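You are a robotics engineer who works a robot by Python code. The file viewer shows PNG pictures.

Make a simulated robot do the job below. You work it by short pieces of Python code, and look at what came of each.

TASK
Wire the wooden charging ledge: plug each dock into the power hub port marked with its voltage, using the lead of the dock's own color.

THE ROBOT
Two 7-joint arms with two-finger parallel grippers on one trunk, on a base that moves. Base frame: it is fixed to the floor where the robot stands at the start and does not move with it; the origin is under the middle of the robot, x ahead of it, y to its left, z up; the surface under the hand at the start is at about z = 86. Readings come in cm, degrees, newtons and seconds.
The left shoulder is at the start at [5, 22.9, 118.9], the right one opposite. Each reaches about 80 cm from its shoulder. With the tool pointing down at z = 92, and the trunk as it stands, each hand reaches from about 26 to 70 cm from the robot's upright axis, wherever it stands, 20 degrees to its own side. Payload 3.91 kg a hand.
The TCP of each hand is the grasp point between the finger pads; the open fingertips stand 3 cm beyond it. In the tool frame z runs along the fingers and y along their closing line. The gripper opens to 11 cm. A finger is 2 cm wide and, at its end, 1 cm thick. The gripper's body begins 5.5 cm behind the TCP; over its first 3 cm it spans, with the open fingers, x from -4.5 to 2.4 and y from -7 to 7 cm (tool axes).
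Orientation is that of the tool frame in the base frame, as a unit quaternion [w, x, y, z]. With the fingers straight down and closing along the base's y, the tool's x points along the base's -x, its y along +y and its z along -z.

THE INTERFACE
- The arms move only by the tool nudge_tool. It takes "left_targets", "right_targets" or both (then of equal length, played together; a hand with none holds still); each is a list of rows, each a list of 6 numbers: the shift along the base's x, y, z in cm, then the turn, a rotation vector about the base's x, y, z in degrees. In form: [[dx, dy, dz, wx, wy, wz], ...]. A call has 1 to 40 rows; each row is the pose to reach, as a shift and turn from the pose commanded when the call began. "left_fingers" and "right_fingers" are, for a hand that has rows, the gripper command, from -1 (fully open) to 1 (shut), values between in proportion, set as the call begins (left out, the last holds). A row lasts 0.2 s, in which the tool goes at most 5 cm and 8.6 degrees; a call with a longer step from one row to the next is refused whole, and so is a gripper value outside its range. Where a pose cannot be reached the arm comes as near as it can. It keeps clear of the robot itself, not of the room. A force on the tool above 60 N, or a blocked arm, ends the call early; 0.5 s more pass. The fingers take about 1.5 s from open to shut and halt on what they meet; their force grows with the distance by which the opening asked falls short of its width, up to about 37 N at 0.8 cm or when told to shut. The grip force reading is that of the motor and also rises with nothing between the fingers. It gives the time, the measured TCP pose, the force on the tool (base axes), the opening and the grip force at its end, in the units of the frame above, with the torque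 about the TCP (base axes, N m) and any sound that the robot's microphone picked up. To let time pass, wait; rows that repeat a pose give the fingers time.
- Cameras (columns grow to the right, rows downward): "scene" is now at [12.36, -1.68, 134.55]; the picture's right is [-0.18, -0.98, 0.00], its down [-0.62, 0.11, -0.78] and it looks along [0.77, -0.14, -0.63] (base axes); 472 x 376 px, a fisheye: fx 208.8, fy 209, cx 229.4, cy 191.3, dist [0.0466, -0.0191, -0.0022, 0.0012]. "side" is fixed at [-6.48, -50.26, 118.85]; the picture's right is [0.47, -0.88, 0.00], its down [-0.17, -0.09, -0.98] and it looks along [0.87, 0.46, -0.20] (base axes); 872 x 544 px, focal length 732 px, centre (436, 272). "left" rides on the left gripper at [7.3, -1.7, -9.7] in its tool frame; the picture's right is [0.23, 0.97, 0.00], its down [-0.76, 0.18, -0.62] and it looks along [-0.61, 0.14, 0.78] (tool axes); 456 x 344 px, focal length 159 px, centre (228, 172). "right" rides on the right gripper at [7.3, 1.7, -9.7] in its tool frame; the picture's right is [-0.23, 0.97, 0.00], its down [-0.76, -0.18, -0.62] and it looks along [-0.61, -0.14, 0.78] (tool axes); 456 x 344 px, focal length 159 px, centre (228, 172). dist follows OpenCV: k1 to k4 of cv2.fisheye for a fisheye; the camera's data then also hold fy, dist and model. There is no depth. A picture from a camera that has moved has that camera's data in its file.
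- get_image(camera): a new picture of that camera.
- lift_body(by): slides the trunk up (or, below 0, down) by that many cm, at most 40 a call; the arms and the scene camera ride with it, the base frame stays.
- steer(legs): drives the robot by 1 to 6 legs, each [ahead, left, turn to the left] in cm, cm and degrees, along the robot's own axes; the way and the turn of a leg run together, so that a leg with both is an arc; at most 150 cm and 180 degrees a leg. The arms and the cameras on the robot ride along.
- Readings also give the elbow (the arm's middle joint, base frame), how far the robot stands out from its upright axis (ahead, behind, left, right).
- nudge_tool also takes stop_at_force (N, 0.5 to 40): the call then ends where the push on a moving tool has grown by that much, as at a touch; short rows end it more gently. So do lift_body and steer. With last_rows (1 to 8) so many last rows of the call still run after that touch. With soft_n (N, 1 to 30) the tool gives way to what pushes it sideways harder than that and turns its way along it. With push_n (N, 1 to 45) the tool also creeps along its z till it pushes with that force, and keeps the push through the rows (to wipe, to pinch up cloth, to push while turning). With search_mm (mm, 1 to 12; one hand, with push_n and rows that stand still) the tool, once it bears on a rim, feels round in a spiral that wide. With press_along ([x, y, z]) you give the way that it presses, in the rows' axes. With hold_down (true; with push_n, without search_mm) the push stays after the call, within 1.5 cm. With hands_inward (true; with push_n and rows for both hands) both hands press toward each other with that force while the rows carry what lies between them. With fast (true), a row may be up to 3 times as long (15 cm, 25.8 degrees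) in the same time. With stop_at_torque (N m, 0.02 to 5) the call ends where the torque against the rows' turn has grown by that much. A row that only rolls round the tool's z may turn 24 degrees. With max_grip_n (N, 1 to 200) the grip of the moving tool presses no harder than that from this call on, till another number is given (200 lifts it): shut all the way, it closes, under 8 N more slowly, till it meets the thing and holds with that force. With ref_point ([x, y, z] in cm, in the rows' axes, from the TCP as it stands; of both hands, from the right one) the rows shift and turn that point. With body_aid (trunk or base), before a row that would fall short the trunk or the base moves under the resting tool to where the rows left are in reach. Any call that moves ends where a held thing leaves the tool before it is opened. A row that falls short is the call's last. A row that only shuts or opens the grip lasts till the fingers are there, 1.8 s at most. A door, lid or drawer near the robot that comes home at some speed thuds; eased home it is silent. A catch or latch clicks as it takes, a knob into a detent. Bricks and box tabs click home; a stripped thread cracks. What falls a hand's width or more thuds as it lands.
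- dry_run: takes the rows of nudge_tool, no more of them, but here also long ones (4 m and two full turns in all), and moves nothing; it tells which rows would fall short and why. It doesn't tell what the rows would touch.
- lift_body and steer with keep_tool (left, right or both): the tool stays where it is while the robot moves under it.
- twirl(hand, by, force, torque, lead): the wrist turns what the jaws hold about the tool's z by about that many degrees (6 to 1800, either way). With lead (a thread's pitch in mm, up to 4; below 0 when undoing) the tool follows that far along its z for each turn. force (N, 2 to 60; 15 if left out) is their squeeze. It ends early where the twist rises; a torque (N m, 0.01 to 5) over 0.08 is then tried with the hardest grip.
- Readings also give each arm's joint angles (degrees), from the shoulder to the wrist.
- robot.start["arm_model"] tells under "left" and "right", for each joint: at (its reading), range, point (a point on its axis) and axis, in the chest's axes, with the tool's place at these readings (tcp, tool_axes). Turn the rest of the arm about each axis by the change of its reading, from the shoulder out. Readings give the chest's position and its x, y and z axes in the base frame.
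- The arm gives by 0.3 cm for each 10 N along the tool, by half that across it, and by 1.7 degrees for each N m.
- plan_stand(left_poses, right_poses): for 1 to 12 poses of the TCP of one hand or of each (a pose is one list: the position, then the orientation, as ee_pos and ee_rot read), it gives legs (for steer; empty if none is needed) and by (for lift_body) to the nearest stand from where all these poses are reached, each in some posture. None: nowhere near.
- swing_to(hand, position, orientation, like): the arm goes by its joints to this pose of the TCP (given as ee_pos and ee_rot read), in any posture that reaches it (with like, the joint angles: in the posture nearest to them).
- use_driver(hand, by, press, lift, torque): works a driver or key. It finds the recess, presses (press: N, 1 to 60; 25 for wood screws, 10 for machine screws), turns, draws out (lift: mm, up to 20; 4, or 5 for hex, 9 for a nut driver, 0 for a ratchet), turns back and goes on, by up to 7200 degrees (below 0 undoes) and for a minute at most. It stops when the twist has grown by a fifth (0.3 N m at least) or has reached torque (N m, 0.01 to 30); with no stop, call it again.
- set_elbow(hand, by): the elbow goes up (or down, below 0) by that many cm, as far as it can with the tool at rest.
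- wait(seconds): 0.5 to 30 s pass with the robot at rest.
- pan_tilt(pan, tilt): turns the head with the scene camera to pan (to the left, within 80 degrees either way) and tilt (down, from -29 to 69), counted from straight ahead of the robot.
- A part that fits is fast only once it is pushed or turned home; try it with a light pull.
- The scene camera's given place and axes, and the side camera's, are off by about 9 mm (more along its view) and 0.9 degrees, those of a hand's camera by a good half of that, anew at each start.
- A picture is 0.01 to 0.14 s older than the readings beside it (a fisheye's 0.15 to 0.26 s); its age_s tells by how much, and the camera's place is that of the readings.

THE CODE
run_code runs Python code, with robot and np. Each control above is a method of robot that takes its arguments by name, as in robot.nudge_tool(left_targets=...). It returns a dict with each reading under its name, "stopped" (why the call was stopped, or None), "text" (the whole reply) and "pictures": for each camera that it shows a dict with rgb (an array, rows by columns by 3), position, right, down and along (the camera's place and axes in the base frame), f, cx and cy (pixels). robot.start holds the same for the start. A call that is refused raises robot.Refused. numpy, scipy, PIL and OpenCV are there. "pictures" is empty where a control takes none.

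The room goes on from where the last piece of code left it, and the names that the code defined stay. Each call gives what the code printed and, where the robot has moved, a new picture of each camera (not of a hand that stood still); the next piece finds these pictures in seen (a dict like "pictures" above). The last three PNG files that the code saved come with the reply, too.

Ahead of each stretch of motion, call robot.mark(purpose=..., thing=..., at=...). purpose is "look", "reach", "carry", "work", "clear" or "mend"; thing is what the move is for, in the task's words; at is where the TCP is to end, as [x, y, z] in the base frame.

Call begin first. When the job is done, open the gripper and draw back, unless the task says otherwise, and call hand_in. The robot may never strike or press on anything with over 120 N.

Request:
begin()

```text
The code runs in /workdir/runs/start0.
time_s: 0.0
left_ee_pos: [41.54, 3.3, 119.47]
left_ee_rot: [0.0, 0.0, 1.0, 0.001]
left_wrist_force: [-0.8, 0.6, -0.1]
left_wrist_torque: [-0.02, -0.03, 0.0]
left_finger_gap: 10.99
left_finger_force: 0.1
left_joint angles: [111.3, 18.4, -81.2, 90.4, -69.1, 104.6, -103.7]
left_elbow: [33.06, 30.75, 129.99]
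right_ee_pos: [37.21, -30.52, 123.55]
right_ee_rot: [0.0, -0.001, 1.0, 0.0]
right_wrist_force: [0.4, -0.3, -0.1]
right_wrist_torque: [0.03, -0.01, 0.01]
right_finger_gap: 10.99
right_finger_force: 0.1
right_joint angles: [-14.4, 129.7, 36.9, 104.2, -48.5, 95.1, -145.7]
right_elbow: [11.57, -46.1, 138.55]
trunk travel left (down, up): [-40.9, 9.4]
robot x, y, heading: [0.16, -0.16, -0.0]
stands out: [46.0, 29.5, 36.9, 53.5]
chest position: [0.12, 0.06, 118.94]
chest axes: [[1.0, 0.0, 0.0], [0.0, 1.0, 0.0], [0.0, 0.0, 1.0]]
head pan, tilt: [-10.1, 38.8]
at 0 s; pictures: scene, right, left, side
```

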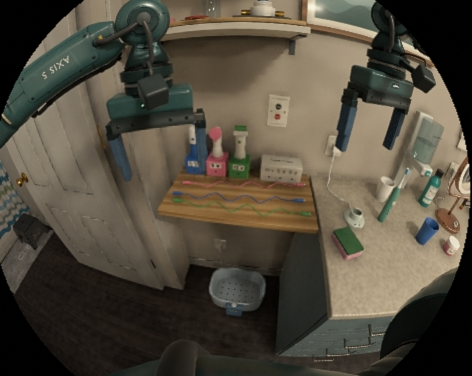

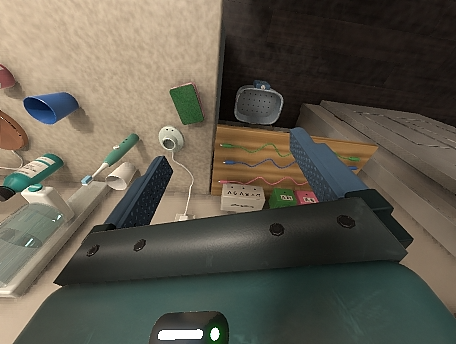

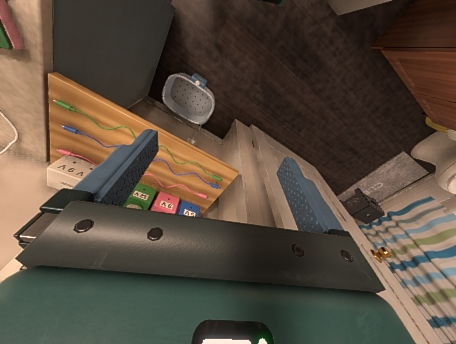

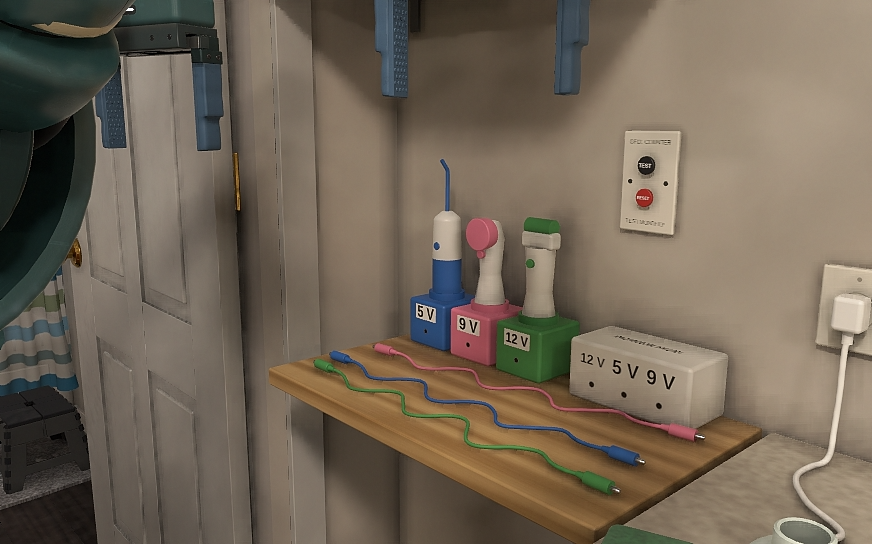

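```python
from PIL import Image
import cv2
S=robot.start
print(S.keys())
for k,p in S['pictures'].items():
    print(k,{a:(b if a!='rgb' else b.shape) for a,b in p.items()})
def crop(p,box,s,name):
    im=Image.fromarray(p['rgb'] if isinstance(p,dict) else p).crop(box)
    im=im.resize((im.width*s,im.height*s),Image.BICUBIC); im.save(name)
crop(S['pictures']['side'],(290,270,590,520),4,'a.png')
crop(S['pictures']['side'],(530,290,790,520),4,'b.png')
crop(S['pictures']['scene'],(150,115,330,245),7,'c.png')
print(S['arm_model'])
```

```text
dict_keys(['stopped', 'text', 'time_s', 'left_ee_pos', 'left_ee_rot', 'left_wrist_force', 'left_wrist_torque', 'left_finger_gap', 'left_finger_force', 'left_joint angles', 'left_elbow', 'right_ee_pos', 'right_ee_rot', 'right_wrist_force', 'right_wrist_torque', 'right_finger_gap', 'right_finger_force', 'right_joint angles', 'right_elbow', 'trunk travel left (down, up)', 'robot x, y, heading', 'stands out', 'chest position', 'chest axes', 'head pan, tilt', 'pictures', 'arm_model'])
scene {'position': array([ 12.36,  -1.68, 134.55]), 'right': array([-0.176 , -0.9844,  0.    ]), 'down': array([-0.6169,  0.1103, -0.7793]), 'along': array([ 0.7671, -0.1372, -0.6267]), 'f': 208.8, 'cx': 229.4, 'cy': 191.3, 'fy': 209.0, 'dist': array([ 0.0466, -0.0191, -0.0022,  0.0012]), 'model': 'fisheye', 'age_s': 0.198, 'rgb': (376, 472, 3)}
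right {'position': array([ 29.88, -28.74, 133.2 ]), 'right': array([0.2272, 0.9739, 0.0012]), 'down': array([ 0.7613, -0.1784,  0.6234]), 'along': array([ 0.6073, -0.1407, -0.782 ]), 'f': 159.1, 'cx': 228.0, 'cy': 172.0, 'age_s': 0.05, 'rgb': (344, 456, 3)}
left {'position': array([ 34.22,   1.48, 129.06]), 'right': array([-2.284e-01,  9.736e-01, -5.000e-04]), 'down': array([0.7612, 0.1788, 0.6234]), 'along': array([ 0.607 ,  0.142 , -0.7819]), 'f': 159.1, 'cx': 228.0, 'cy': 172.0, 'age_s': 0.049, 'rgb': (344, 456, 3)}
side {'position': array([ -6.48, -50.26, 118.85]), 'right': array([ 0.4686, -0.8834,  0.    ]), 'down': array([-0.1739, -0.0922, -0.9804]), 'along': array([ 0.8661,  0.4594, -0.1968]), 'f': 732.4, 'cx': 436.0, 'cy': 272.0, 'age_s': 0.038, 'rgb': (544, 872, 3)}
{'left': {'at': [111.26, 18.36, -81.22, 90.4, -69.07, 104.62, -103.65], 'range': [[-66.0, 170.0], [-23.0, 147.0], [-147.0, 147.0], [2.0, 144.0], [-164.0, 164.0], [-115.0, 115.0], [-172.0, 172.0]], 'point': [[5.0, 16.46, 0.0], [5.0, 22.9, 0.0], [13.23, 25.83, 3.2], [32.89, 30.79, 11.18], [36.86, 22.38, 14.3], [41.52, 3.2, 19.45], [41.52, 3.2, 13.95]], 'axis': [[0.0, -1.0, 0.0], [-0.3626, 0.0, 0.9319], [-0.8845, -0.315, -0.3441], [0.4032, -0.1449, -0.9036], [-0.2285, 0.9402, -0.2527], [0.9717, 0.2363, 0.0004], [-0.0004, 0.0003, 1.0]], 'slides': [False, False, False, False, False, False, False], 'tcp': [41.53, 3.2, 0.45], 'tool_axes': [[-1.0, -0.0002, -0.0004], [-0.0002, 1.0, -0.0003], [0.0004, -0.0003, -1.0]]}, 'right': {'at': [-14.43, 129.66, 36.9, 104.21, -48.48, 95.1, -145.73], 'range': [[-66.0, 170.0], [-23.0, 147.0], [-147.0, 147.0], [2.0, 144.0], [-164.0, 164.0], [-115.0, 115.0], [-172.0, 172.0]], 'point': [[5.0, -16.46, 0.0], [5.0, -22.9, 0.0], [6.48, -30.06, 5.75], [11.71, -46.0, 19.66], [20.36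, -41.92, 21.83], [37.15, -30.49, 23.65], [37.16, -30.49, 18.15]], 'axis': [[0.0, -1.0, 0.0], [-0.9685, 0.0, 0.2492], [0.159, -0.7699, 0.6181], [-0.4281, 0.5103, 0.7458], [0.8233, 0.5605, 0.0891], [-0.5627, 0.8266, 0.0], [0.0002, 0.0001, -1.0]], 'slides': [False, False, False, False, False, False, False], 'tcp': [37.16, -30.49, 4.65], 'tool_axes': [[-1.0, 0.0004, -0.0002], [0.0004, 1.0, 0.0001], [0.0002, 0.0001, -1.0]]}}
at 0 s; pictures: a.png, b.png, c.png
```

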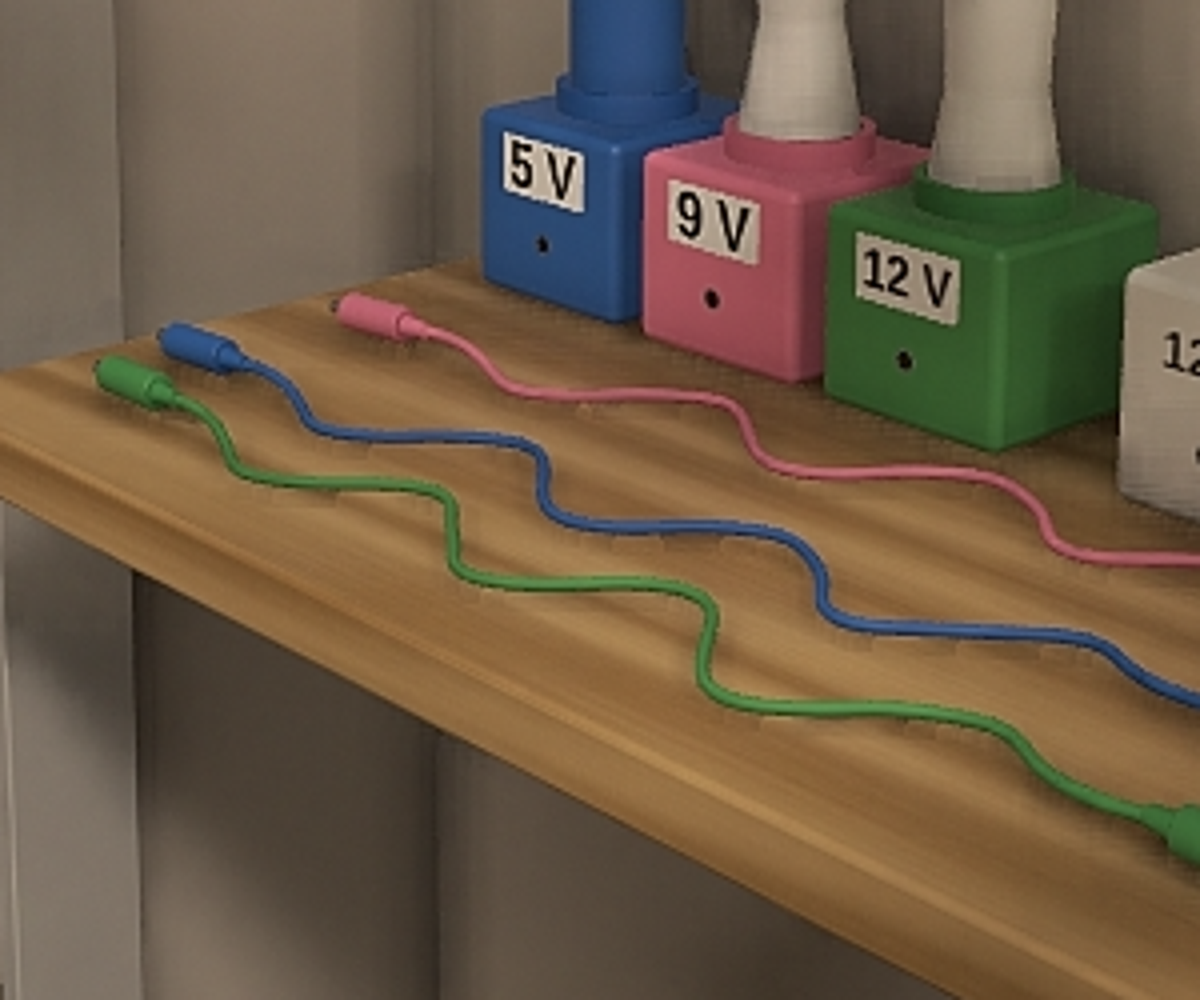

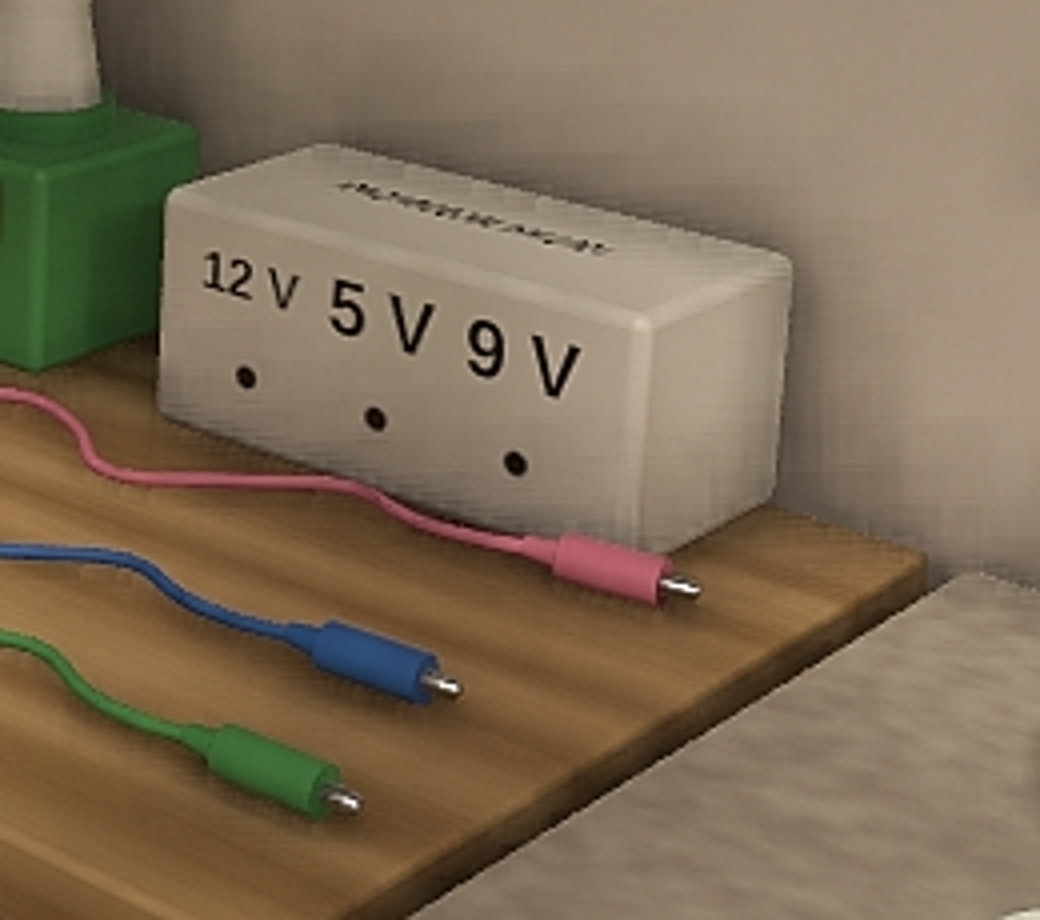

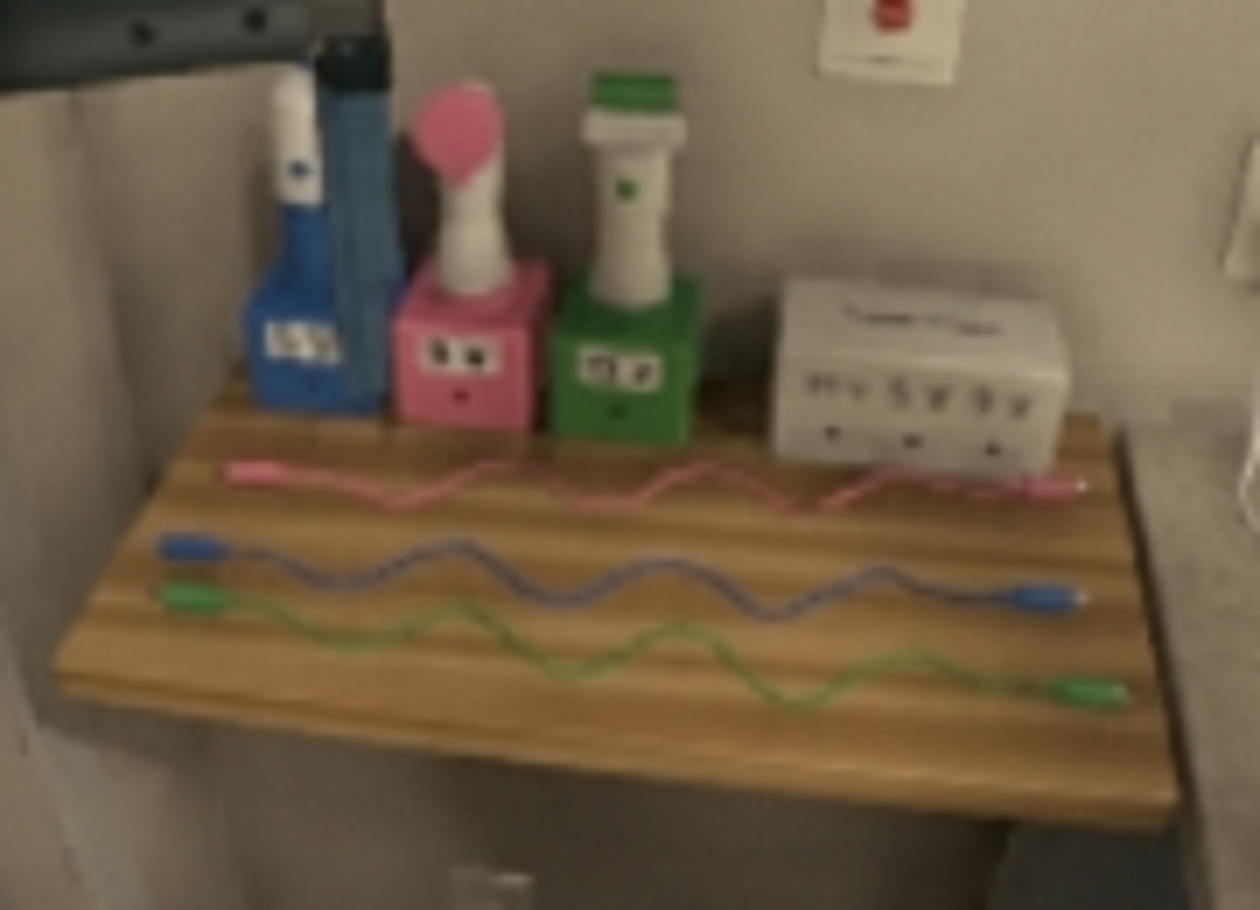

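```python
from scipy.spatial.transform import Rotation as Rot
from scipy.optimize import least_squares
np.set_printoptions(precision=2,suppress=True,linewidth=160)
def camR(p): return np.array([p['right'],p['down'],p['along']]).T
def ray(p,uv):
    u,v=uv
    if p.get('model')=='fisheye':
        K=np.array([[p['f'],0,p['cx']],[0,p['fy'],p['cy']],[0,0,1.]])
        x,y=cv2.fisheye.undistortPoints(np.array([[[u,v]]],float),K,np.array(p['dist'],float))[0,0]
    else: x,y=(u-p['cx'])/p['f'],(v-p['cy'])/p['f']
    d=camR(p)@np.array([x,y,1]); return np.array(p['position'],float),d/np.linalg.norm(d)
def proj(p,X):
    c=camR(p).T@(np.array(X,float)-p['position'])
    x,y=c[0]/c[2],c[1]/c[2]
    if p.get('model')=='fisheye':
        r=np.hypot(x,y); th=np.arctan(r); k=p['dist']
        td=th*(1+k[0]*th**2+k[1]*th**4+k[2]*th**6+k[3]*th**8)
        return np.array([p['cx']+p['f']*x*td/r,p['cy']+p['fy']*y*td/r])
    return np.array([p['cx']+p['f']*x,p['cy']+p['f']*y])
def tri(obs):
    A=np.zeros((3,3));b=np.zeros(3)
    for p,uv in obs:
        o,d=ray(p,uv);M=np.eye(3)-np.outer(d,d);A+=M;b+=M@o
    X=np.linalg.solve(A,b)
    return X,[proj(p,X)-uv for p,uv in obs]
def onz(p,uv,z):
    o,d=ray(p,uv);return o+d*(z-o[2])/d[2]
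def onx(p,uv,x):
    o,d=ray(p,uv);return o+d*(x-o[0])/d[0]
P0=S['pictures'];sd=P0['side'];sc=P0['scene']
A=lambda u,v:np.array([290+u/4-.5,270+v/4-.5]);B=lambda u,v:np.array([530+u/4-.5,290+v/4-.5]);C=lambda u,v:np.array([150+u/7-.5,115+v/7-.5])
pts={'dB':(A(543,244),C(314,386)),'dP':(A(712,299),C(461,396)),'dG':(A(905,360),C(617,410)),
'h12':(B(246,377),C(833,433)),'h5':(B(375,419),C(912,441)),'h9':(B(516,463),C(993,449)),
'pR':(B(610,570),C(1048,488)),'bR':(B(375,662),C(1042,598)),'gR':(B(272,772),C(1086,692)),
'pL':(A(372,315),C(254,473)),'bL':(A(195,347),C(188,548)),'gL':(A(130,380),C(190,597)),
'ledgeFR':((596,531),C(1175,795)),'ledgeFL':((269,368),C(55,668)),'ledgeBR':(B(925,555),C(1102,416)),
'hubTFR':(B(645,322),C(1066,378)),'hubTFL':(B(168,194),C(775,348)),'hubTBR':(B(792,258),C(1052,302)),'hubTBL':(B(322,143),C(787,279)),
'gBFR':(A(997,450),C(688,443)),'gTFR':(A(1002,250),C(695,339)),'gTop':((540,221),C(634,80)),'reset':((644,198),C(890,10))}
for k,(a,b) in pts.items():
    X,r=tri([(sd,a),(sc,b)]);print(k,X,r)
crop(P0['right'],(200,110,390,225),6,'a.png')
crop(P0['left'],(35,60,250,230),6,'b.png')
crop(P0['side'],(300,330,410,385),10,'c.png')
```

```text
dB [84.33 -0.21 89.17] [array([-0.57,  0.72]), array([ 0.13, -0.31])]
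dP [81.68 -8.42 89.05] [array([-0.1 ,  0.13]), array([ 0.03, -0.06])]
dG [ 78.67 -16.81  89.04] [array([ 0.07, -0.1 ]), array([-0.  ,  0.04])]
h12 [ 74.3  -28.06  89.1 ] [array([ 0.31, -0.44]), array([-0.04,  0.15])]
h5 [ 72.86 -32.22  89.05] [array([ 0.47, -0.69]), array([-0.07,  0.22])]
h9 [ 71.26 -36.45  89.11] [array([ 0.65, -0.98]), array([-0.11,  0.3 ])]
pR [ 69.39 -39.37  87.38] [array([ 0.96, -1.43]), array([-0.15,  0.43])]
bR [ 61.09 -35.2   87.24] [array([ 0.38, -0.52]), array([-0.05,  0.16])]
gR [ 54.37 -34.52  87.22] [array([ 0.29, -0.38]), array([-0.03,  0.12])]
pL [78.56  3.55 87.55] [array([-0.36,  0.41]), array([ 0.08, -0.19])]
bL [72.7   7.1  87.47] [array([-0.56,  0.58]), array([ 0.12, -0.28])]
gL [68.73  6.92 87.48] [array([-0.61,  0.6 ]), array([ 0.12, -0.3 ])]
ledgeFR [ 47.88 -36.32  86.41] [array([ 1.02, -1.34]), array([-0.13,  0.4 ])]
ledgeFL [65.75 13.7  86.67] [array([-1.84,  1.6 ]), array([ 0.35, -0.85])]
ledgeBR [ 76.31 -46.54  86.72] [array([ 1.44, -2.26]), array([-0.24,  0.63])]
hubTFR [ 70.57 -39.62  93.88] [array([ 0.83, -1.31]), array([-0.14,  0.39])]
hubTFL [ 76.26 -24.89  93.71] [array([ 0.21, -0.31]), array([-0.03,  0.11])]
hubTBR [ 78.08 -42.38  94.  ] [array([ 1.18, -1.94]), array([-0.21,  0.57])]
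hubTBL [ 83.14 -27.72  93.98] [array([ 0.18, -0.28]), array([-0.02,  0.09])]
gBFR [ 77.25 -20.61  87.17] [array([ 0.63, -0.89]), array([-0.1 ,  0.32])]
gTFR [ 77.33 -20.62  93.81] [array([ 1.17, -1.78]), array([-0.22,  0.66])]
gTop [ 82.74 -18.17 106.81] [array([ 0.41, -0.75]), array([-0.09,  0.27])]
reset [ 81.53 -31.48 110.58] [array([ 0.79, -1.6 ]), array([-0.19,  0.51])]
at 0 s; pictures: a.png, b.png, c.png
```

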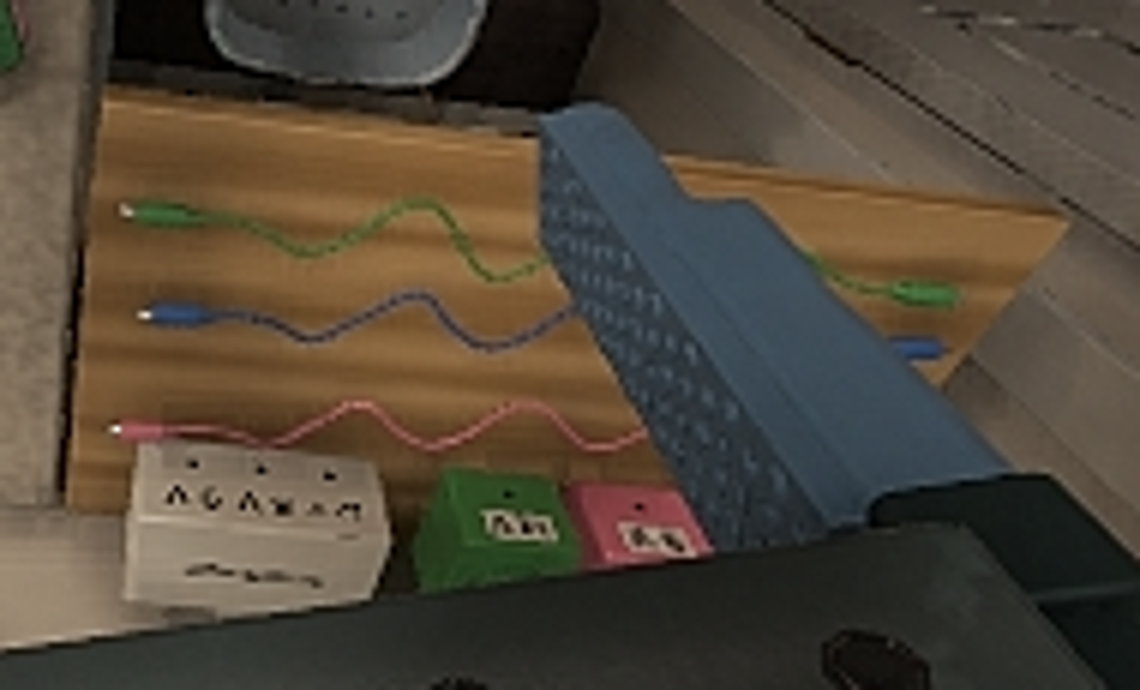

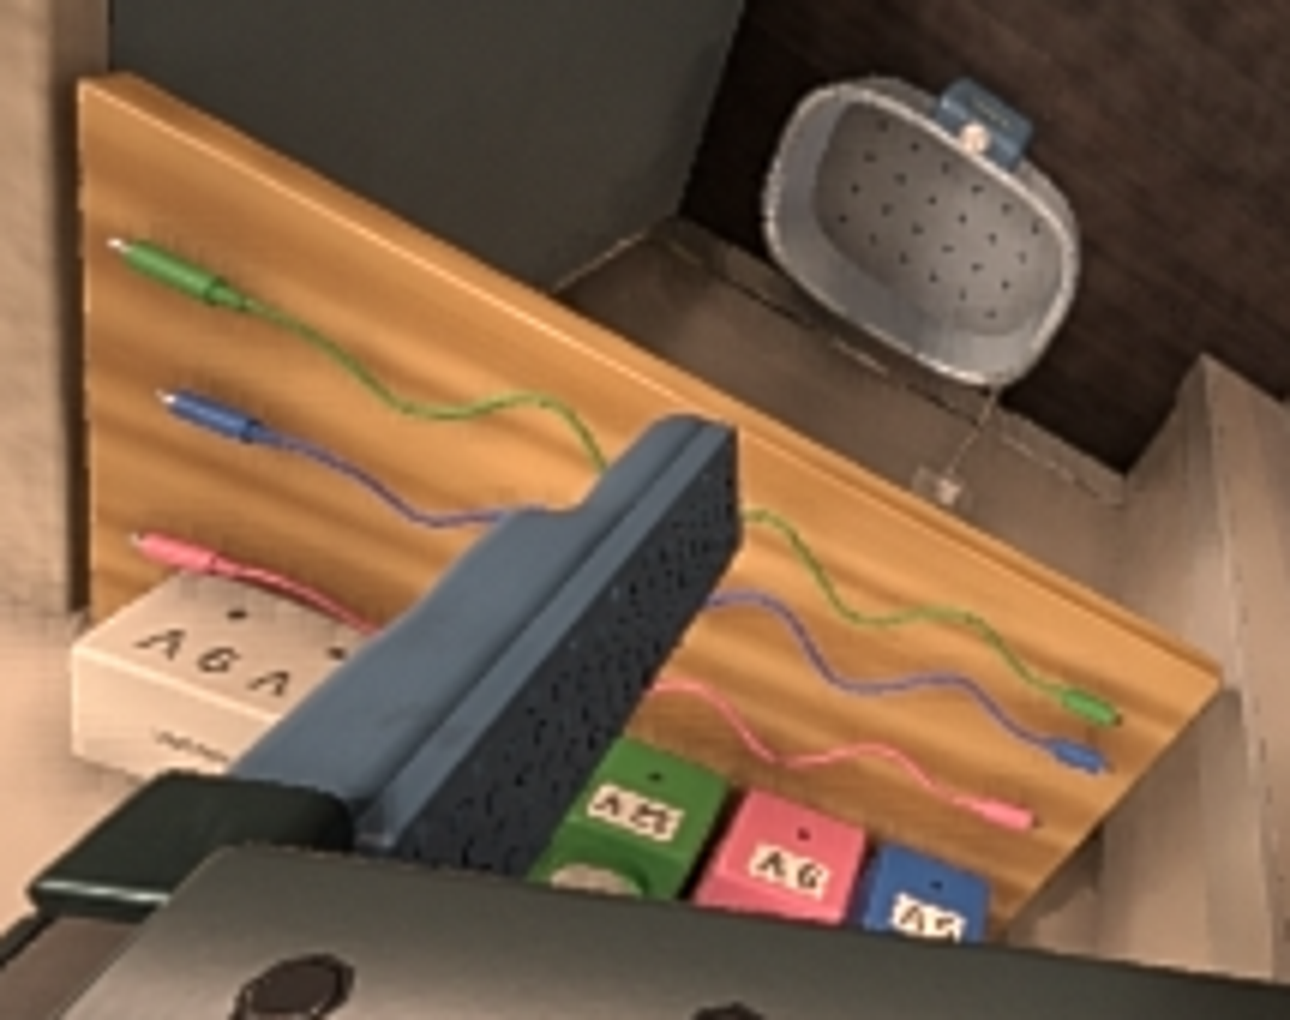

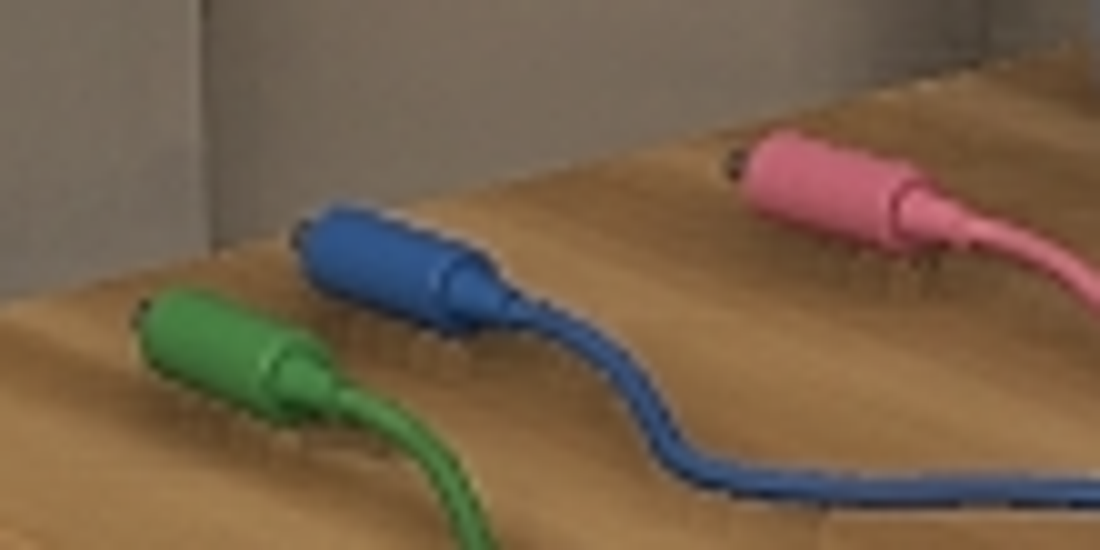

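```python
rt=P0['right'];lf=P0['left']
D=lambda u,v:np.array([200+u/6-.5,110+v/6-.5]);E=lambda u,v:np.array([35+u/6-.5,60+v/6-.5])
OBS=[] # (name, camname, pic, uv)
for k,(a,b) in pts.items():
    if k in('gTop','gTFR','gBFR','hubTFR','hubTFL','hubTBR','hubTBL'): continue
    OBS+= [(k,'side',sd,np.array(a,float)),(k,'scene',sc,np.array(b,float))]
for k,uv in {'h9':D(194,464),'h5':D(261,469),'h12':D(329,476),'dG':D(509,494),'dP':D(640,507),'gR':D(160,214),'bR':D(178,315),'gL':D(930,294),'ledgeFL':D(1069,221),'ledgeFR':D(104,96),'ledgeBR':D(66,508)}.items(): OBS.append((k,'right',rt,uv))
for k,uv in {'h9':E(236,613),'h5':E(337,653),'dG':E(655,776),'dP':E(804,833),'dB':E(937,885),'gR':E(170,272),'bR':E(212,416),'pR':E(178,553),'gL':E(1090,707),'bL':E(1080,756),'pL':E(1009,814),'ledgeFL':E(1221,682),'ledgeFR':E(80,82)}.items(): OBS.append((k,'left',lf,uv))
CAMS=['side','scene','left','right']
def corr(p,c):
    R=camR(p);q=dict(p);q['position']=np.array(p['position'])+R@c[:3]
    R2=R@Rot.from_rotvec(np.radians(c[3:6])).as_matrix();q['right'],q['down'],q['along']=R2.T;return q
def bundle(OBS,known={},verbose=True,extra=None):
    names=sorted({o[0] for o in OBS}-set(known))
    names=[n for n in names if sum(o[0]==n for o in OBS)>1]
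    OB=[o for o in OBS if o[0] in names or o[0] in known]
    X0=[tri([(o[2],o[3]) for o in OB if o[0]==n])[0] for n in names]
    sig={'side':[.5,.5,.7,.5,.5,.5],'scene':[.5,.5,.7,.5,.5,.5],'left':[.3,.3,.4,.3,.3,.3],'right':[.3,.3,.4,.3,.3,.3]}
    def un(x):
        cc={c:x[6*i:6*i+6] for i,c in enumerate(CAMS)}
        XX={n:x[24+3*i:27+3*i] for i,n in enumerate(names)};XX.update(known);return cc,XX
    def f(x):
        cc,XX=un(x);r=[cc[c]/sig[c] for c in CAMS]
        cache={}
        for o in OB:
            key=id(o[2])
            if key not in cache: cache[key]=corr(o[2],cc[o[1]])
            r.append((proj(cache[key],XX[o[0]])-o[3])/(o[4] if len(o)>4 else .4))
        if extra: r.append(np.array(extra(XX,cc)))
        return np.concatenate(r)
    s=least_squares(f,np.concatenate([np.zeros(24)]+X0),loss='soft_l1',f_scale=2)
    cc,XX=un(s.x)
    if verbose:
        for c in CAMS: print(c,cc[c])
        for o in OB:
            e=proj(corr(o[2],cc[o[1]]),XX[o[0]])-o[3]
            if np.hypot(*e)>1: print('res',o[0],o[1],e)
    return cc,XX
CC,XX=bundle(OBS)
tdir=XX['ledgeFL']-XX['ledgeFR'];print(np.degrees(np.arctan2(-tdir[0],tdir[1])))
tdir=XX['dB']-XX['h9'];print(np.degrees(np.arctan2(-tdir[0],tdir[1])))
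YAW=-19.7
Lm=Rot.from_euler('z',YAW,degrees=True).as_matrix()
toL=lambda X:Lm.T@np.array(X);frL=lambda X:Lm@np.array(X)
for k in XX: print(k,XX[k],toL(XX[k]))
scc=corr(sc,CC['scene']);sdc=corr(sd,CC['side'])
for k in('gTop','gTFR','gBFR','hubTFR','hubTFL','hubTBR','hubTBL'): print(k,toL(tri([(sdc,pts[k][0]),(scc,pts[k][1])])[0]))
print('counter corner',toL(onz(scc,(331,314),86)),'cab floor',toL(onz(scc,(276,355),0)),toL(onz(scc,(279,272),0)),'basket',toL(onz(scc,(234,315),0)),'jamb',toL(onz(scc,(183,290),0)),'door',toL(onz(scc,(162,316),0)),toL(onz(scc,(78,262),0)))
crop(P0['scene'],(0,0,472,376),3,'a.png')
```

```text
side [ 0.07 -0.27 -0.15  0.04  0.3  -0.22]
scene [ 0.4  -0.48  0.54 -0.01  0.23  0.63]
left [ 0.36 -0.22 -0.01 -0.07  0.18  0.24]
right [-0.05  0.05  0.15 -0.09 -0.06 -0.34]
-20.036463961580225
-20.05114921684115
bL [72.73  6.21 87.98] [66.38 30.37 87.98]
bR [ 61.02 -35.74  87.69] [ 69.49 -13.08  87.69]
dB [84.34 -1.06 89.71] [79.76 27.44 89.71]
dG [ 78.39 -17.58  89.58] [79.73  9.88 89.58]
dP [81.45 -9.26 89.6 ] [79.8  18.74 89.6 ]
gL [68.88  6.12 87.95] [62.79 28.98 87.95]
gR [ 54.39 -35.04  87.64] [ 63.02 -14.66  87.64]
h12 [ 74.13 -28.69  89.59] [79.46 -2.03 89.59]
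h5 [ 72.76 -32.79  89.48] [79.56 -6.35 89.48]
h9 [ 71.23 -36.98  89.49] [ 79.52 -10.8   89.49]
ledgeBR [ 75.92 -47.04  87.12] [ 87.33 -18.7   87.12]
ledgeFL [66.18 12.93 87.12] [57.94 34.48 87.12]
ledgeFR [ 48.08 -36.69  86.6 ] [ 57.63 -18.33  86.6 ]
pL [78.55  2.69 88.05] [73.05 29.02 88.05]
pR [ 69.18 -39.9   87.81] [ 78.58 -14.24  87.81]
reset [ 80.83 -32.1  110.94] [ 86.92  -2.97 110.94]
gTop [ 83.7    9.83 107.29]
gTFR [79.73  5.9  94.31]
gBFR [79.76  5.93 87.68]
hubTFR [ 79.74 -14.09  94.3 ]
hubTFL [80.15  1.56 94.2 ]
hubTBR [ 87.6  -14.23  94.46]
hubTBL [87.46  1.13 94.51]
counter corner [ 30.14 -19.21  86.  ] cab floor [ 32.5  -21.18   0.  ] [ 91.57 -20.75   0.  ] basket [55.79  6.96  0.  ] jamb [67.17 43.81  0.  ] door [45.47 52.13  0.  ] [ 64.96 140.91   0.  ]
at 0 s; pictures: a.png
```

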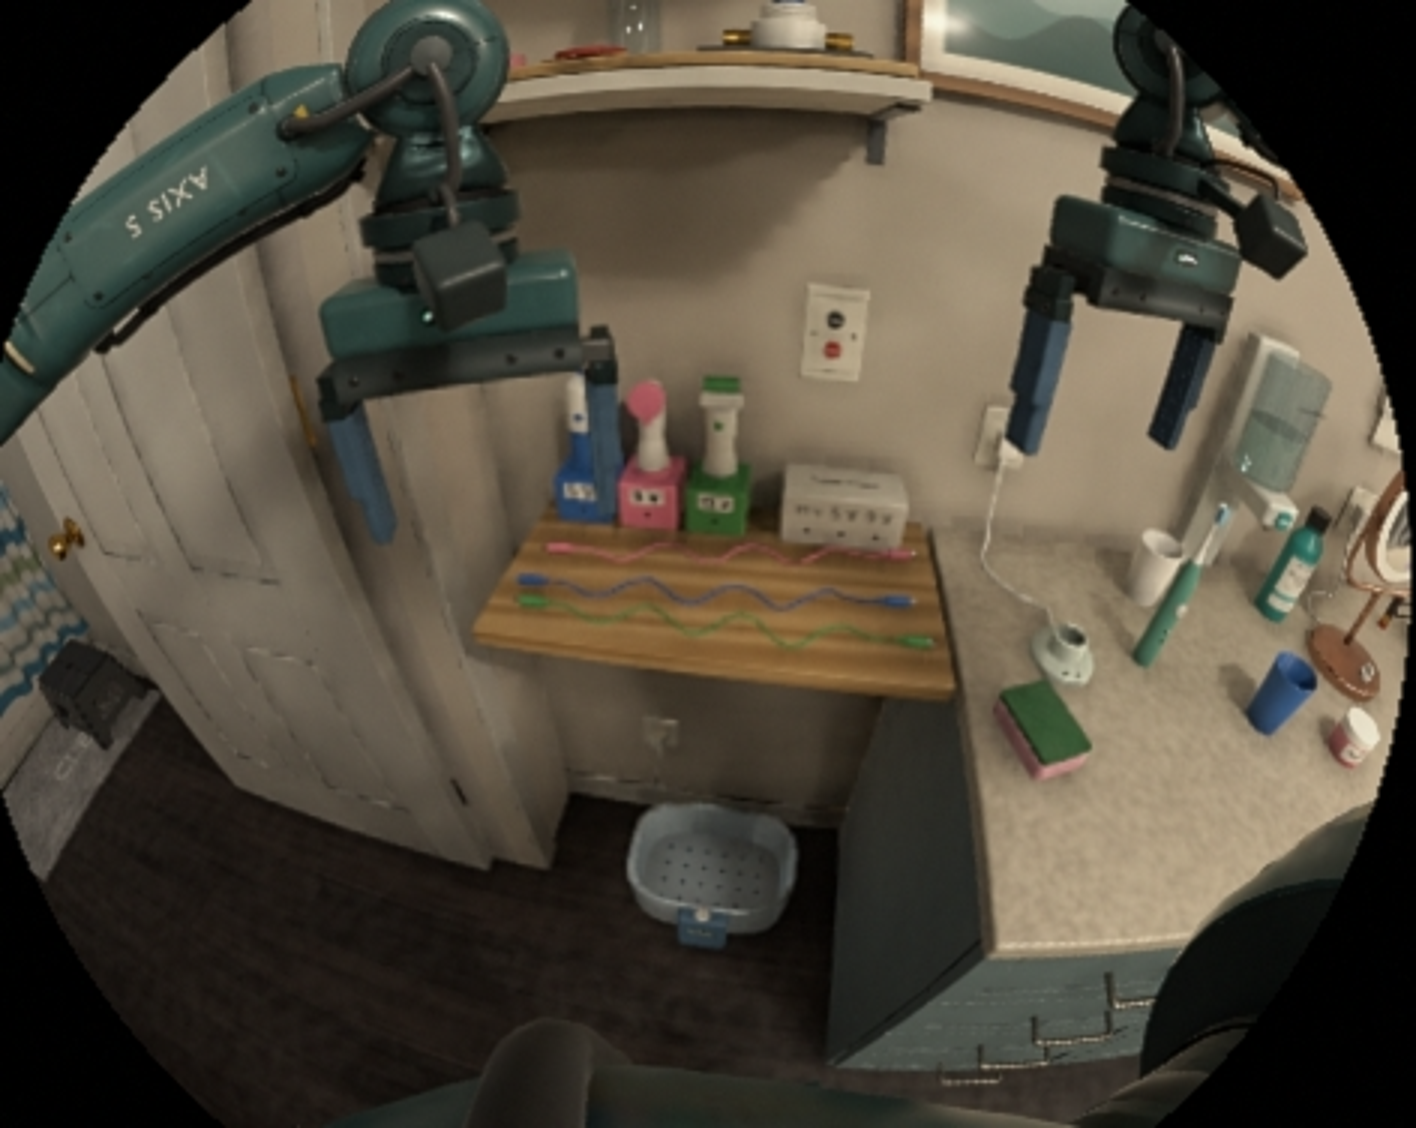

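```python
YAW=-20.0
Lm=Rot.from_euler('z',YAW,degrees=True).as_matrix()
def onn(p,uv,n):
    o,d=ray(p,uv);o=toL(o);d=toL(d);return o+d*(n-o[0])/d[0]
def ont(p,uv,t):
    o,d=ray(p,uv);o=toL(o);d=toL(d);return o+d*(t-o[1])/d[1]
lfc=corr(lf,CC['left']);rtc=corr(rt,CC['right'])
print('basket knob',toL(tri([(scc,(234,305)),(lfc,E(975,138)),(rtc,(262,89))])[0]))
print('door',toL(onz(scc,(163,288),1)))
b=onn(scc,(292,54),87.3);print('bracket',b, onn(scc,(292,40),87.3), ont(scc,(306,35),b[1]),ont(scc,(310,29),b[1]-2))
print('left bracket',onn(sdc,(413,30),87.3))
AM=S['arm_model']
def fk(h,q):
    m=AM[h];R=np.eye(3);t=np.zeros(3);P=[]
    for i in range(7):
        p=np.array(m['point'][i]);P.append(R@p+t)
        Ri=Rot.from_rotvec(np.array(m['axis'][i])*np.radians(q[i]-m['at'][i])).as_matrix()
        t=R@(p-Ri@p)+t;R=R@Ri
    return R@np.array(m['tcp'])+t,R@np.array(m['tool_axes']).T,P
RD=np.diag([-1.,1,-1])
def RL(yaw,tilt): # tool rotation in ledge frame; plug points along yaw
    return Rot.from_euler('z',yaw,degrees=True).as_matrix()@Rot.from_euler('y',-tilt,degrees=True).as_matrix()@RD
def ik(h,p,R,q0,w=0.002):
    rg=np.array(AM[h]['range']);q0=np.clip(q0,rg[:,0]+3.1,rg[:,1]-3.1)
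    def f(q):
        pp,RR,_=fk(h,q);return np.r_[pp-p,Rot.from_matrix(RR@R.T).as_rotvec()*30,(q-q0)*w]
    s=least_squares(f,q0,bounds=(rg[:,0]+3,rg[:,1]-3));return s.x,np.linalg.norm(s.fun[:6])
for stand in([18,11,118.9],[14,11,118.9]):
  st=np.array(stand);print(stand)
  for h,L in(('left',[([73,28,90.5],90,25),([76.5,19,92.2],0,25),([66,29,90.5],90,25),([76.5,28,92.2],0,25),([62,28,90.5],90,25),([76.5,10,92.2],0,25)]),('right',[([78.6,-15,90.3],-90,0),([75,-13,90.3],-90,10),([77,-10.5,92],0,10),([69,-12,90.3],-90,20),([77,-6,92],0,20),([63,-13,90.3],-90,20),([77,-1.6,92],0,20)])):
    q=np.array(AM[h]['at'])
    for p,y,tl in L:
        q,e=ik(h,np.array(p)-st,RL(y,tl),q);print(h,p,q.round(0),round(e,2),fk(h,q)[2][3]+st)
```

```text
basket knob [57.52  7.78 15.19]
door [64.66 58.09  1.  ]
bracket [ 87.3   -5.94 133.4 ] [ 87.3   -5.64 138.13] [ 62.78  -5.94 138.49] [ 69.46  -7.94 140.72]
left bracket [ 87.3   39.48 133.45]
[18, 11, 118.9]
left [73, 28, 90.5] [  87.   16. -107.   67. -101.   92.  -37.] 0.0 [ 53.22  40.76 116.65]
left [76.5, 19, 92.2] [  92.   20. -110.   82. -111.   61. -109.] 0.0 [ 52.77  42.77 119.04]
left [66, 29, 90.5] [  92.   24. -114.   89.  -98.   90.  -24.] 0.0 [ 52.04  44.93 119.32]
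left [76.5, 28, 92.2] [  97.   32. -118.   88. -107.   53. -115.] 0.0 [ 50.19  48.76 121.19]
left [62, 28, 90.5] [  99.   22. -123.   98.  -92.   84.  -16.] 0.0 [ 52.1   44.12 122.63]
left [76.5, 10, 92.2] [  96.    3. -119.   70. -100.   56. -104.] 0.0 [ 53.97  33.51 121.3 ]
right [78.6, -15, 90.3] [-63. 144.  34.  84. -60.  49. -62.] 8.95 [ 46.69 -29.22 129.1 ]
right [75, -13, 90.3] [-63. 144.  37.  92. -75.  55. -47.] 8.54 [ 46.71 -29.14 129.2 ]
right [77, -10.5, 92] [ -63.  144.   38.   92.  -74.   44. -136.] 6.85 [ 46.71 -29.12 129.22]
right [69, -12, 90.3] [-63. 144.  40. 102. -86.  64. -33.] 7.45 [ 46.72 -29.09 129.26]
right [77, -6, 92] [ -63.  144.   41.   99.  -92.   39. -118.] 7.67 [ 46.72 -29.07 129.28]
right [63, -13, 90.3] [-63. 144.  38. 109. -89.  65. -26.] 4.2 [ 46.71 -29.12 129.22]
right [77, -1.6, 92] [ -63.  144.   44.  102.  -95.   40. -114.] 10.16 [ 46.73 -29.   129.37]
[14, 11, 118.9]
left [73, 28, 90.5] [  86.    9. -108.   50. -100.   90.  -47.] 0.0 [ 49.78  37.1  116.15]
left [76.5, 19, 92.2] [  90.   16. -108.   69. -106.   59. -118.] 0.0 [ 49.35  40.5  118.14]
left [66, 29, 90.5] [  91.   20. -114.   78.  -97.   89.  -31.] 0.0 [ 48.73  42.92 118.84]
left [76.5, 28, 92.2] [  93.   28. -114.   75. -103.   53. -124.] 0.0 [ 47.29  46.72 119.66]
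left [62, 28, 90.5] [  97.   20. -121.   88.  -92.   85.  -23.] 0.0 [ 48.56  43.1  121.44]
left [76.5, 10, 92.2] [  92.   -1. -115.   56.  -97.   57. -116.] 0.0 [ 49.99  31.68 119.04]
right [78.6, -15, 90.3] [-63. 144.  34.  82. -59.  48. -64.] 11.8 [ 42.69 -29.21 129.12]
right [75, -13, 90.3] [-63. 144.  38.  89. -73.  54. -51.] 11.1 [ 42.71 -29.13 129.21]
right [77, -10.5, 92] [ -63.  144.   39.   88.  -71.   43. -141.] 9.51 [ 42.71 -29.11 129.23]
right [69, -12, 90.3] [-63. 144.  40.  98. -85.  62. -38.] 9.55 [ 42.72 -29.08 129.26]
right [77, -6, 92] [ -63.  144.   41.   95.  -88.   38. -124.] 10.06 [ 42.72 -29.07 129.28]
right [63, -13, 90.3] [-63. 144.  39. 104. -87.  64. -31.] 5.96 [ 42.71 -29.11 129.23]
right [77, -1.6, 92] [ -63.  144.   44.   98.  -91.   39. -119.] 12.4 [ 42.73 -29.01 129.37]
at 0 s; pictures: none, as the robot has not moved
```

```python
for stand in([18,12,118.9],[16,12,118.9]):
  st=np.array(stand);print(stand)
  h='right';q=np.array([90,35,-110,80,-100,70,-60.])
  for p,y,tl in [([70,-14,106],-90,10),([78.6,-15,90.3],-90,0),([75,-13,90.3],-90,10),([77,-10.5,92],0,10),([69,-12,90.3],-90,20),([77,-6,92],0,20),([63,-13,90.3],-90,20),([77,-1.6,92],0,20)]:
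        q,e=ik(h,np.array(p)-st,RL(y,tl),q);print(h,p,q.round(0),round(e,2),fk(h,q)[2][3]+st)
def quat(Rl):
    x,y,z,w=Rot.from_matrix(Lm@Rl).as_quat();return [w,x,y,z]
def pose(p,y,t): return list(frL(p))+quat(RL(y,t))
r=robot.plan_stand(left_poses=[pose([73,28,90.5],90,25),pose([76.5,28,92.2],0,25),pose([76.5,10,92.2],0,25)],right_poses=[pose([78.6,-15,90.3],-90,0),pose([77,-10.5,92],0,10)])
print(r['text'])
print(frL([18,12,0]))
```

```text
[18, 12, 118.9]
right [70, -14, 106] [ 107.   41. -105.   86.  -84.   94.  -47.] 0.0 [ 46.76 -29.77 125.56]
right [78.6, -15, 90.3] [  86.   29. -103.   52.  -83.   76.  -68.] 0.0 [ 50.92 -24.31 116.45]
right [75, -13, 90.3] [  89.   30. -109.   67.  -91.   78.  -52.] 0.0 [ 50.68 -24.97 117.92]
right [77, -10.5, 92] [  90.   34. -106.   73.  -92.   67. -140.] 0.0 [ 49.65 -26.86 118.31]
right [69, -12, 90.3] [  90.   33. -110.   85. -100.   86.  -36.] 0.0 [ 49.92 -26.4  118.31]
right [77, -6, 92] [  92.   33. -109.   82. -103.   60. -124.] 0.0 [ 50.1  -26.09 119.02]
right [63, -13, 90.3] [  93.   41. -113.  102. -102.   86.  -27.] 0.0 [ 47.63 -29.83 119.28]
right [77, -1.6, 92] [  92.   26. -110.   80. -103.   60. -120.] 0.0 [ 51.61 -23.   119.29]
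[16, 12, 118.9]
right [70, -14, 106] [ 106.   38. -104.   80.  -85.   94.  -50.] 0.0 [ 45.77 -28.49 125.4 ]
right [78.6, -15, 90.3] [  85.   24. -102.   41.  -82.   77.  -73.] 0.0 [ 49.99 -21.62 115.78]
right [75, -13, 90.3] [  88.   27. -108.   60.  -90.   79.  -56.] 0.0 [ 49.48 -23.21 117.4 ]
right [77, -10.5, 92] [  89.   31. -104.   66.  -91.   68. -144.] 0.0 [ 48.5  -25.3  117.77]
right [69, -12, 90.3] [  89.   31. -109.   79. -100.   86.  -39.] 0.0 [ 48.55 -25.24 117.97]
right [77, -6, 92] [  90.   30. -107.   76. -102.   60. -129.] 0.0 [ 48.73 -24.91 118.36]
right [63, -13, 90.3] [  92.   39. -112.   97. -102.   86.  -30.] 0.0 [ 46.22 -29.04 118.86]
right [77, -1.6, 92] [  90.   24. -108.   74. -102.   61. -124.] 0.0 [ 50.05 -21.89 118.46]
legs: [[30.0, 15.0, 0.0], [0.0, 0.0, -15.0]]
by: -10.0
[21.02  5.12  0.  ]
at 0 s; pictures: scene, side
```

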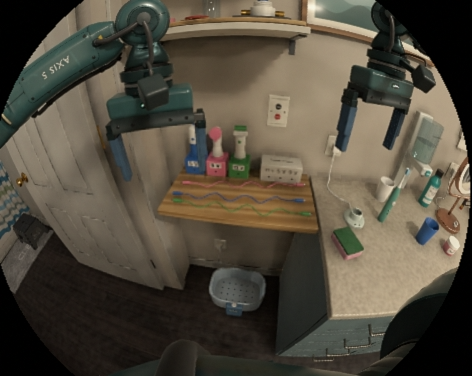

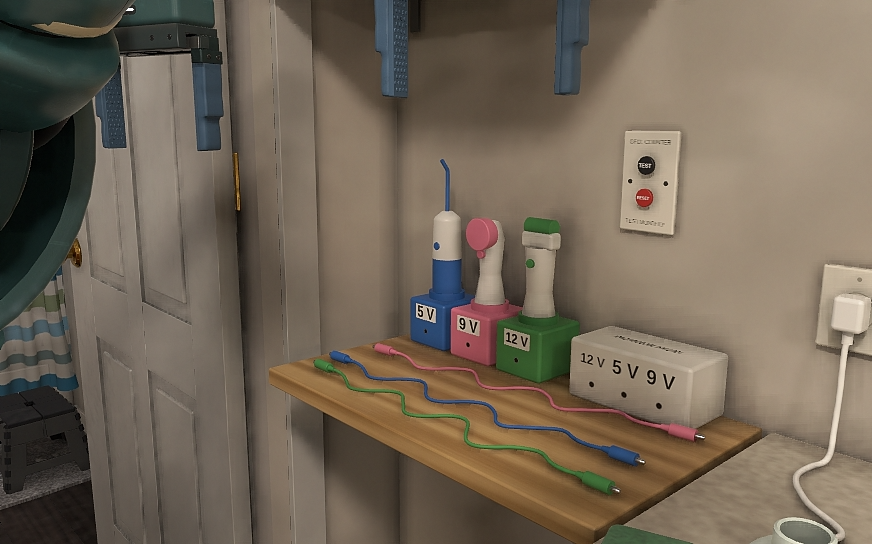

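```python
robot.mark(purpose='reach',thing='pink lead',at=list(frL([59.5,15.3,113.5])))
r=robot.lift_body(by=-6);print(r['stopped'])
r=robot.steer(legs=[[19.7,8.9,-20]]);print(r['text'])
```

```text
None
time_s: 3.3
left_ee_pos: [60.94, -5.94, 113.39]
left_ee_rot: [0.0, 0.176, 0.984, 0.001]
left_wrist_force: [0.4, -0.3, -0.3]
left_wrist_torque: [-0.02, 0.01, 0.01]
left_finger_gap: 10.99
left_finger_force: 0.2
left_joint angles: [111.5, 18.4, -81.4, 90.4, -68.8, 104.5, -103.7]
left_elbow: [62.46, 23.02, 124.05]
right_ee_pos: [45.31, -36.15, 117.62]
right_ee_rot: [0.0, 0.175, 0.985, 0.0]
right_wrist_force: [0.8, 0.1, 0.1]
right_wrist_torque: [0.04, 0.04, -0.01]
right_finger_gap: 10.99
right_finger_force: 0.1
right_joint angles: [-14.3, 129.8, 36.8, 104.1, -48.4, 95.2, -145.8]
right_elbow: [16.08, -41.78, 132.47]
trunk travel left (down, up): [-34.8, 15.5]
robot x, y, heading: [20.64, 5.29, -20.0]
stands out: [46.0, 29.5, 36.9, 53.4]
chest position: [20.92, 5.17, 112.81]
chest axes: [[0.9386, -0.345, -0.0004], [0.345, 0.9386, 0.0], [0.0004, -0.0001, 1.0]]
head pan, tilt: [-10.1, 38.8]
at 3 s; pictures: scene, right, left, side
```

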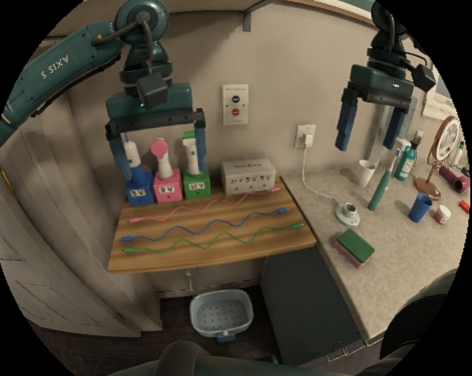

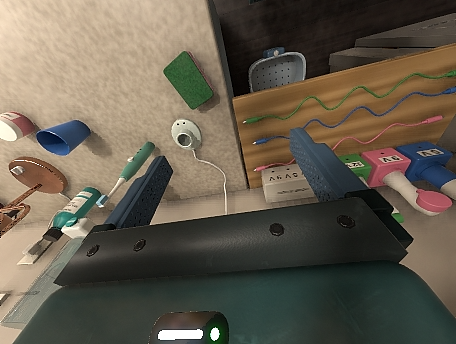

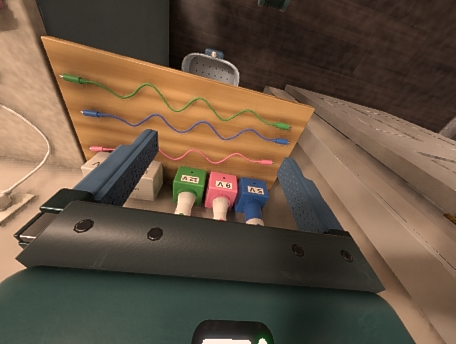

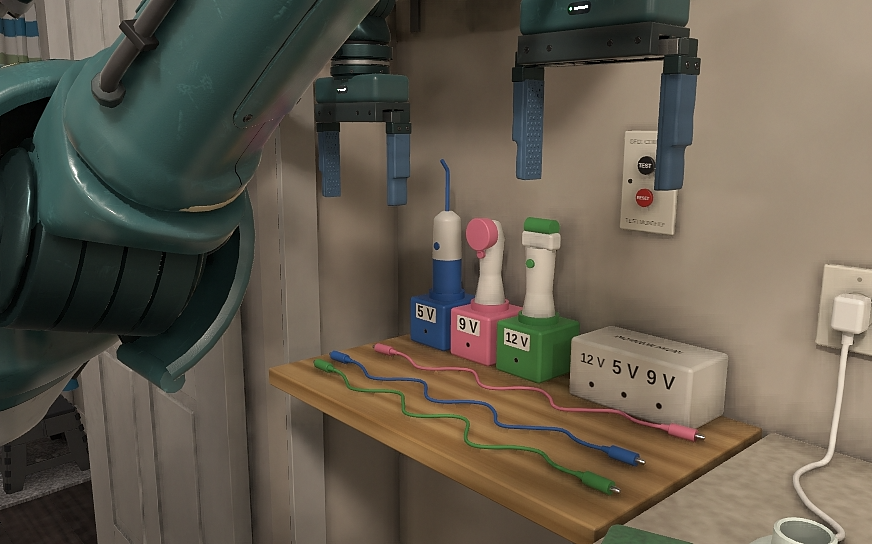

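```python
P1=dict(seen);last=r;R1=r
def avg(cam,n=1):
    ps=[robot.get_image(camera=cam)['pictures'][cam] for i in range(n)]
    p=dict(ps[-1]);p['rgb']=np.mean([q['rgb'].astype(float) for q in ps],0).round().astype(np.uint8);return p
crop(P1['left'],(30,25,180,205),7,'a.png')
crop(P1['left'],(160,90,320,230),8,'b.png')
crop(P1['right'],(225,60,456,215),6,'c.png')
```

```text
at 3 s; pictures: a.png, b.png, c.png
```

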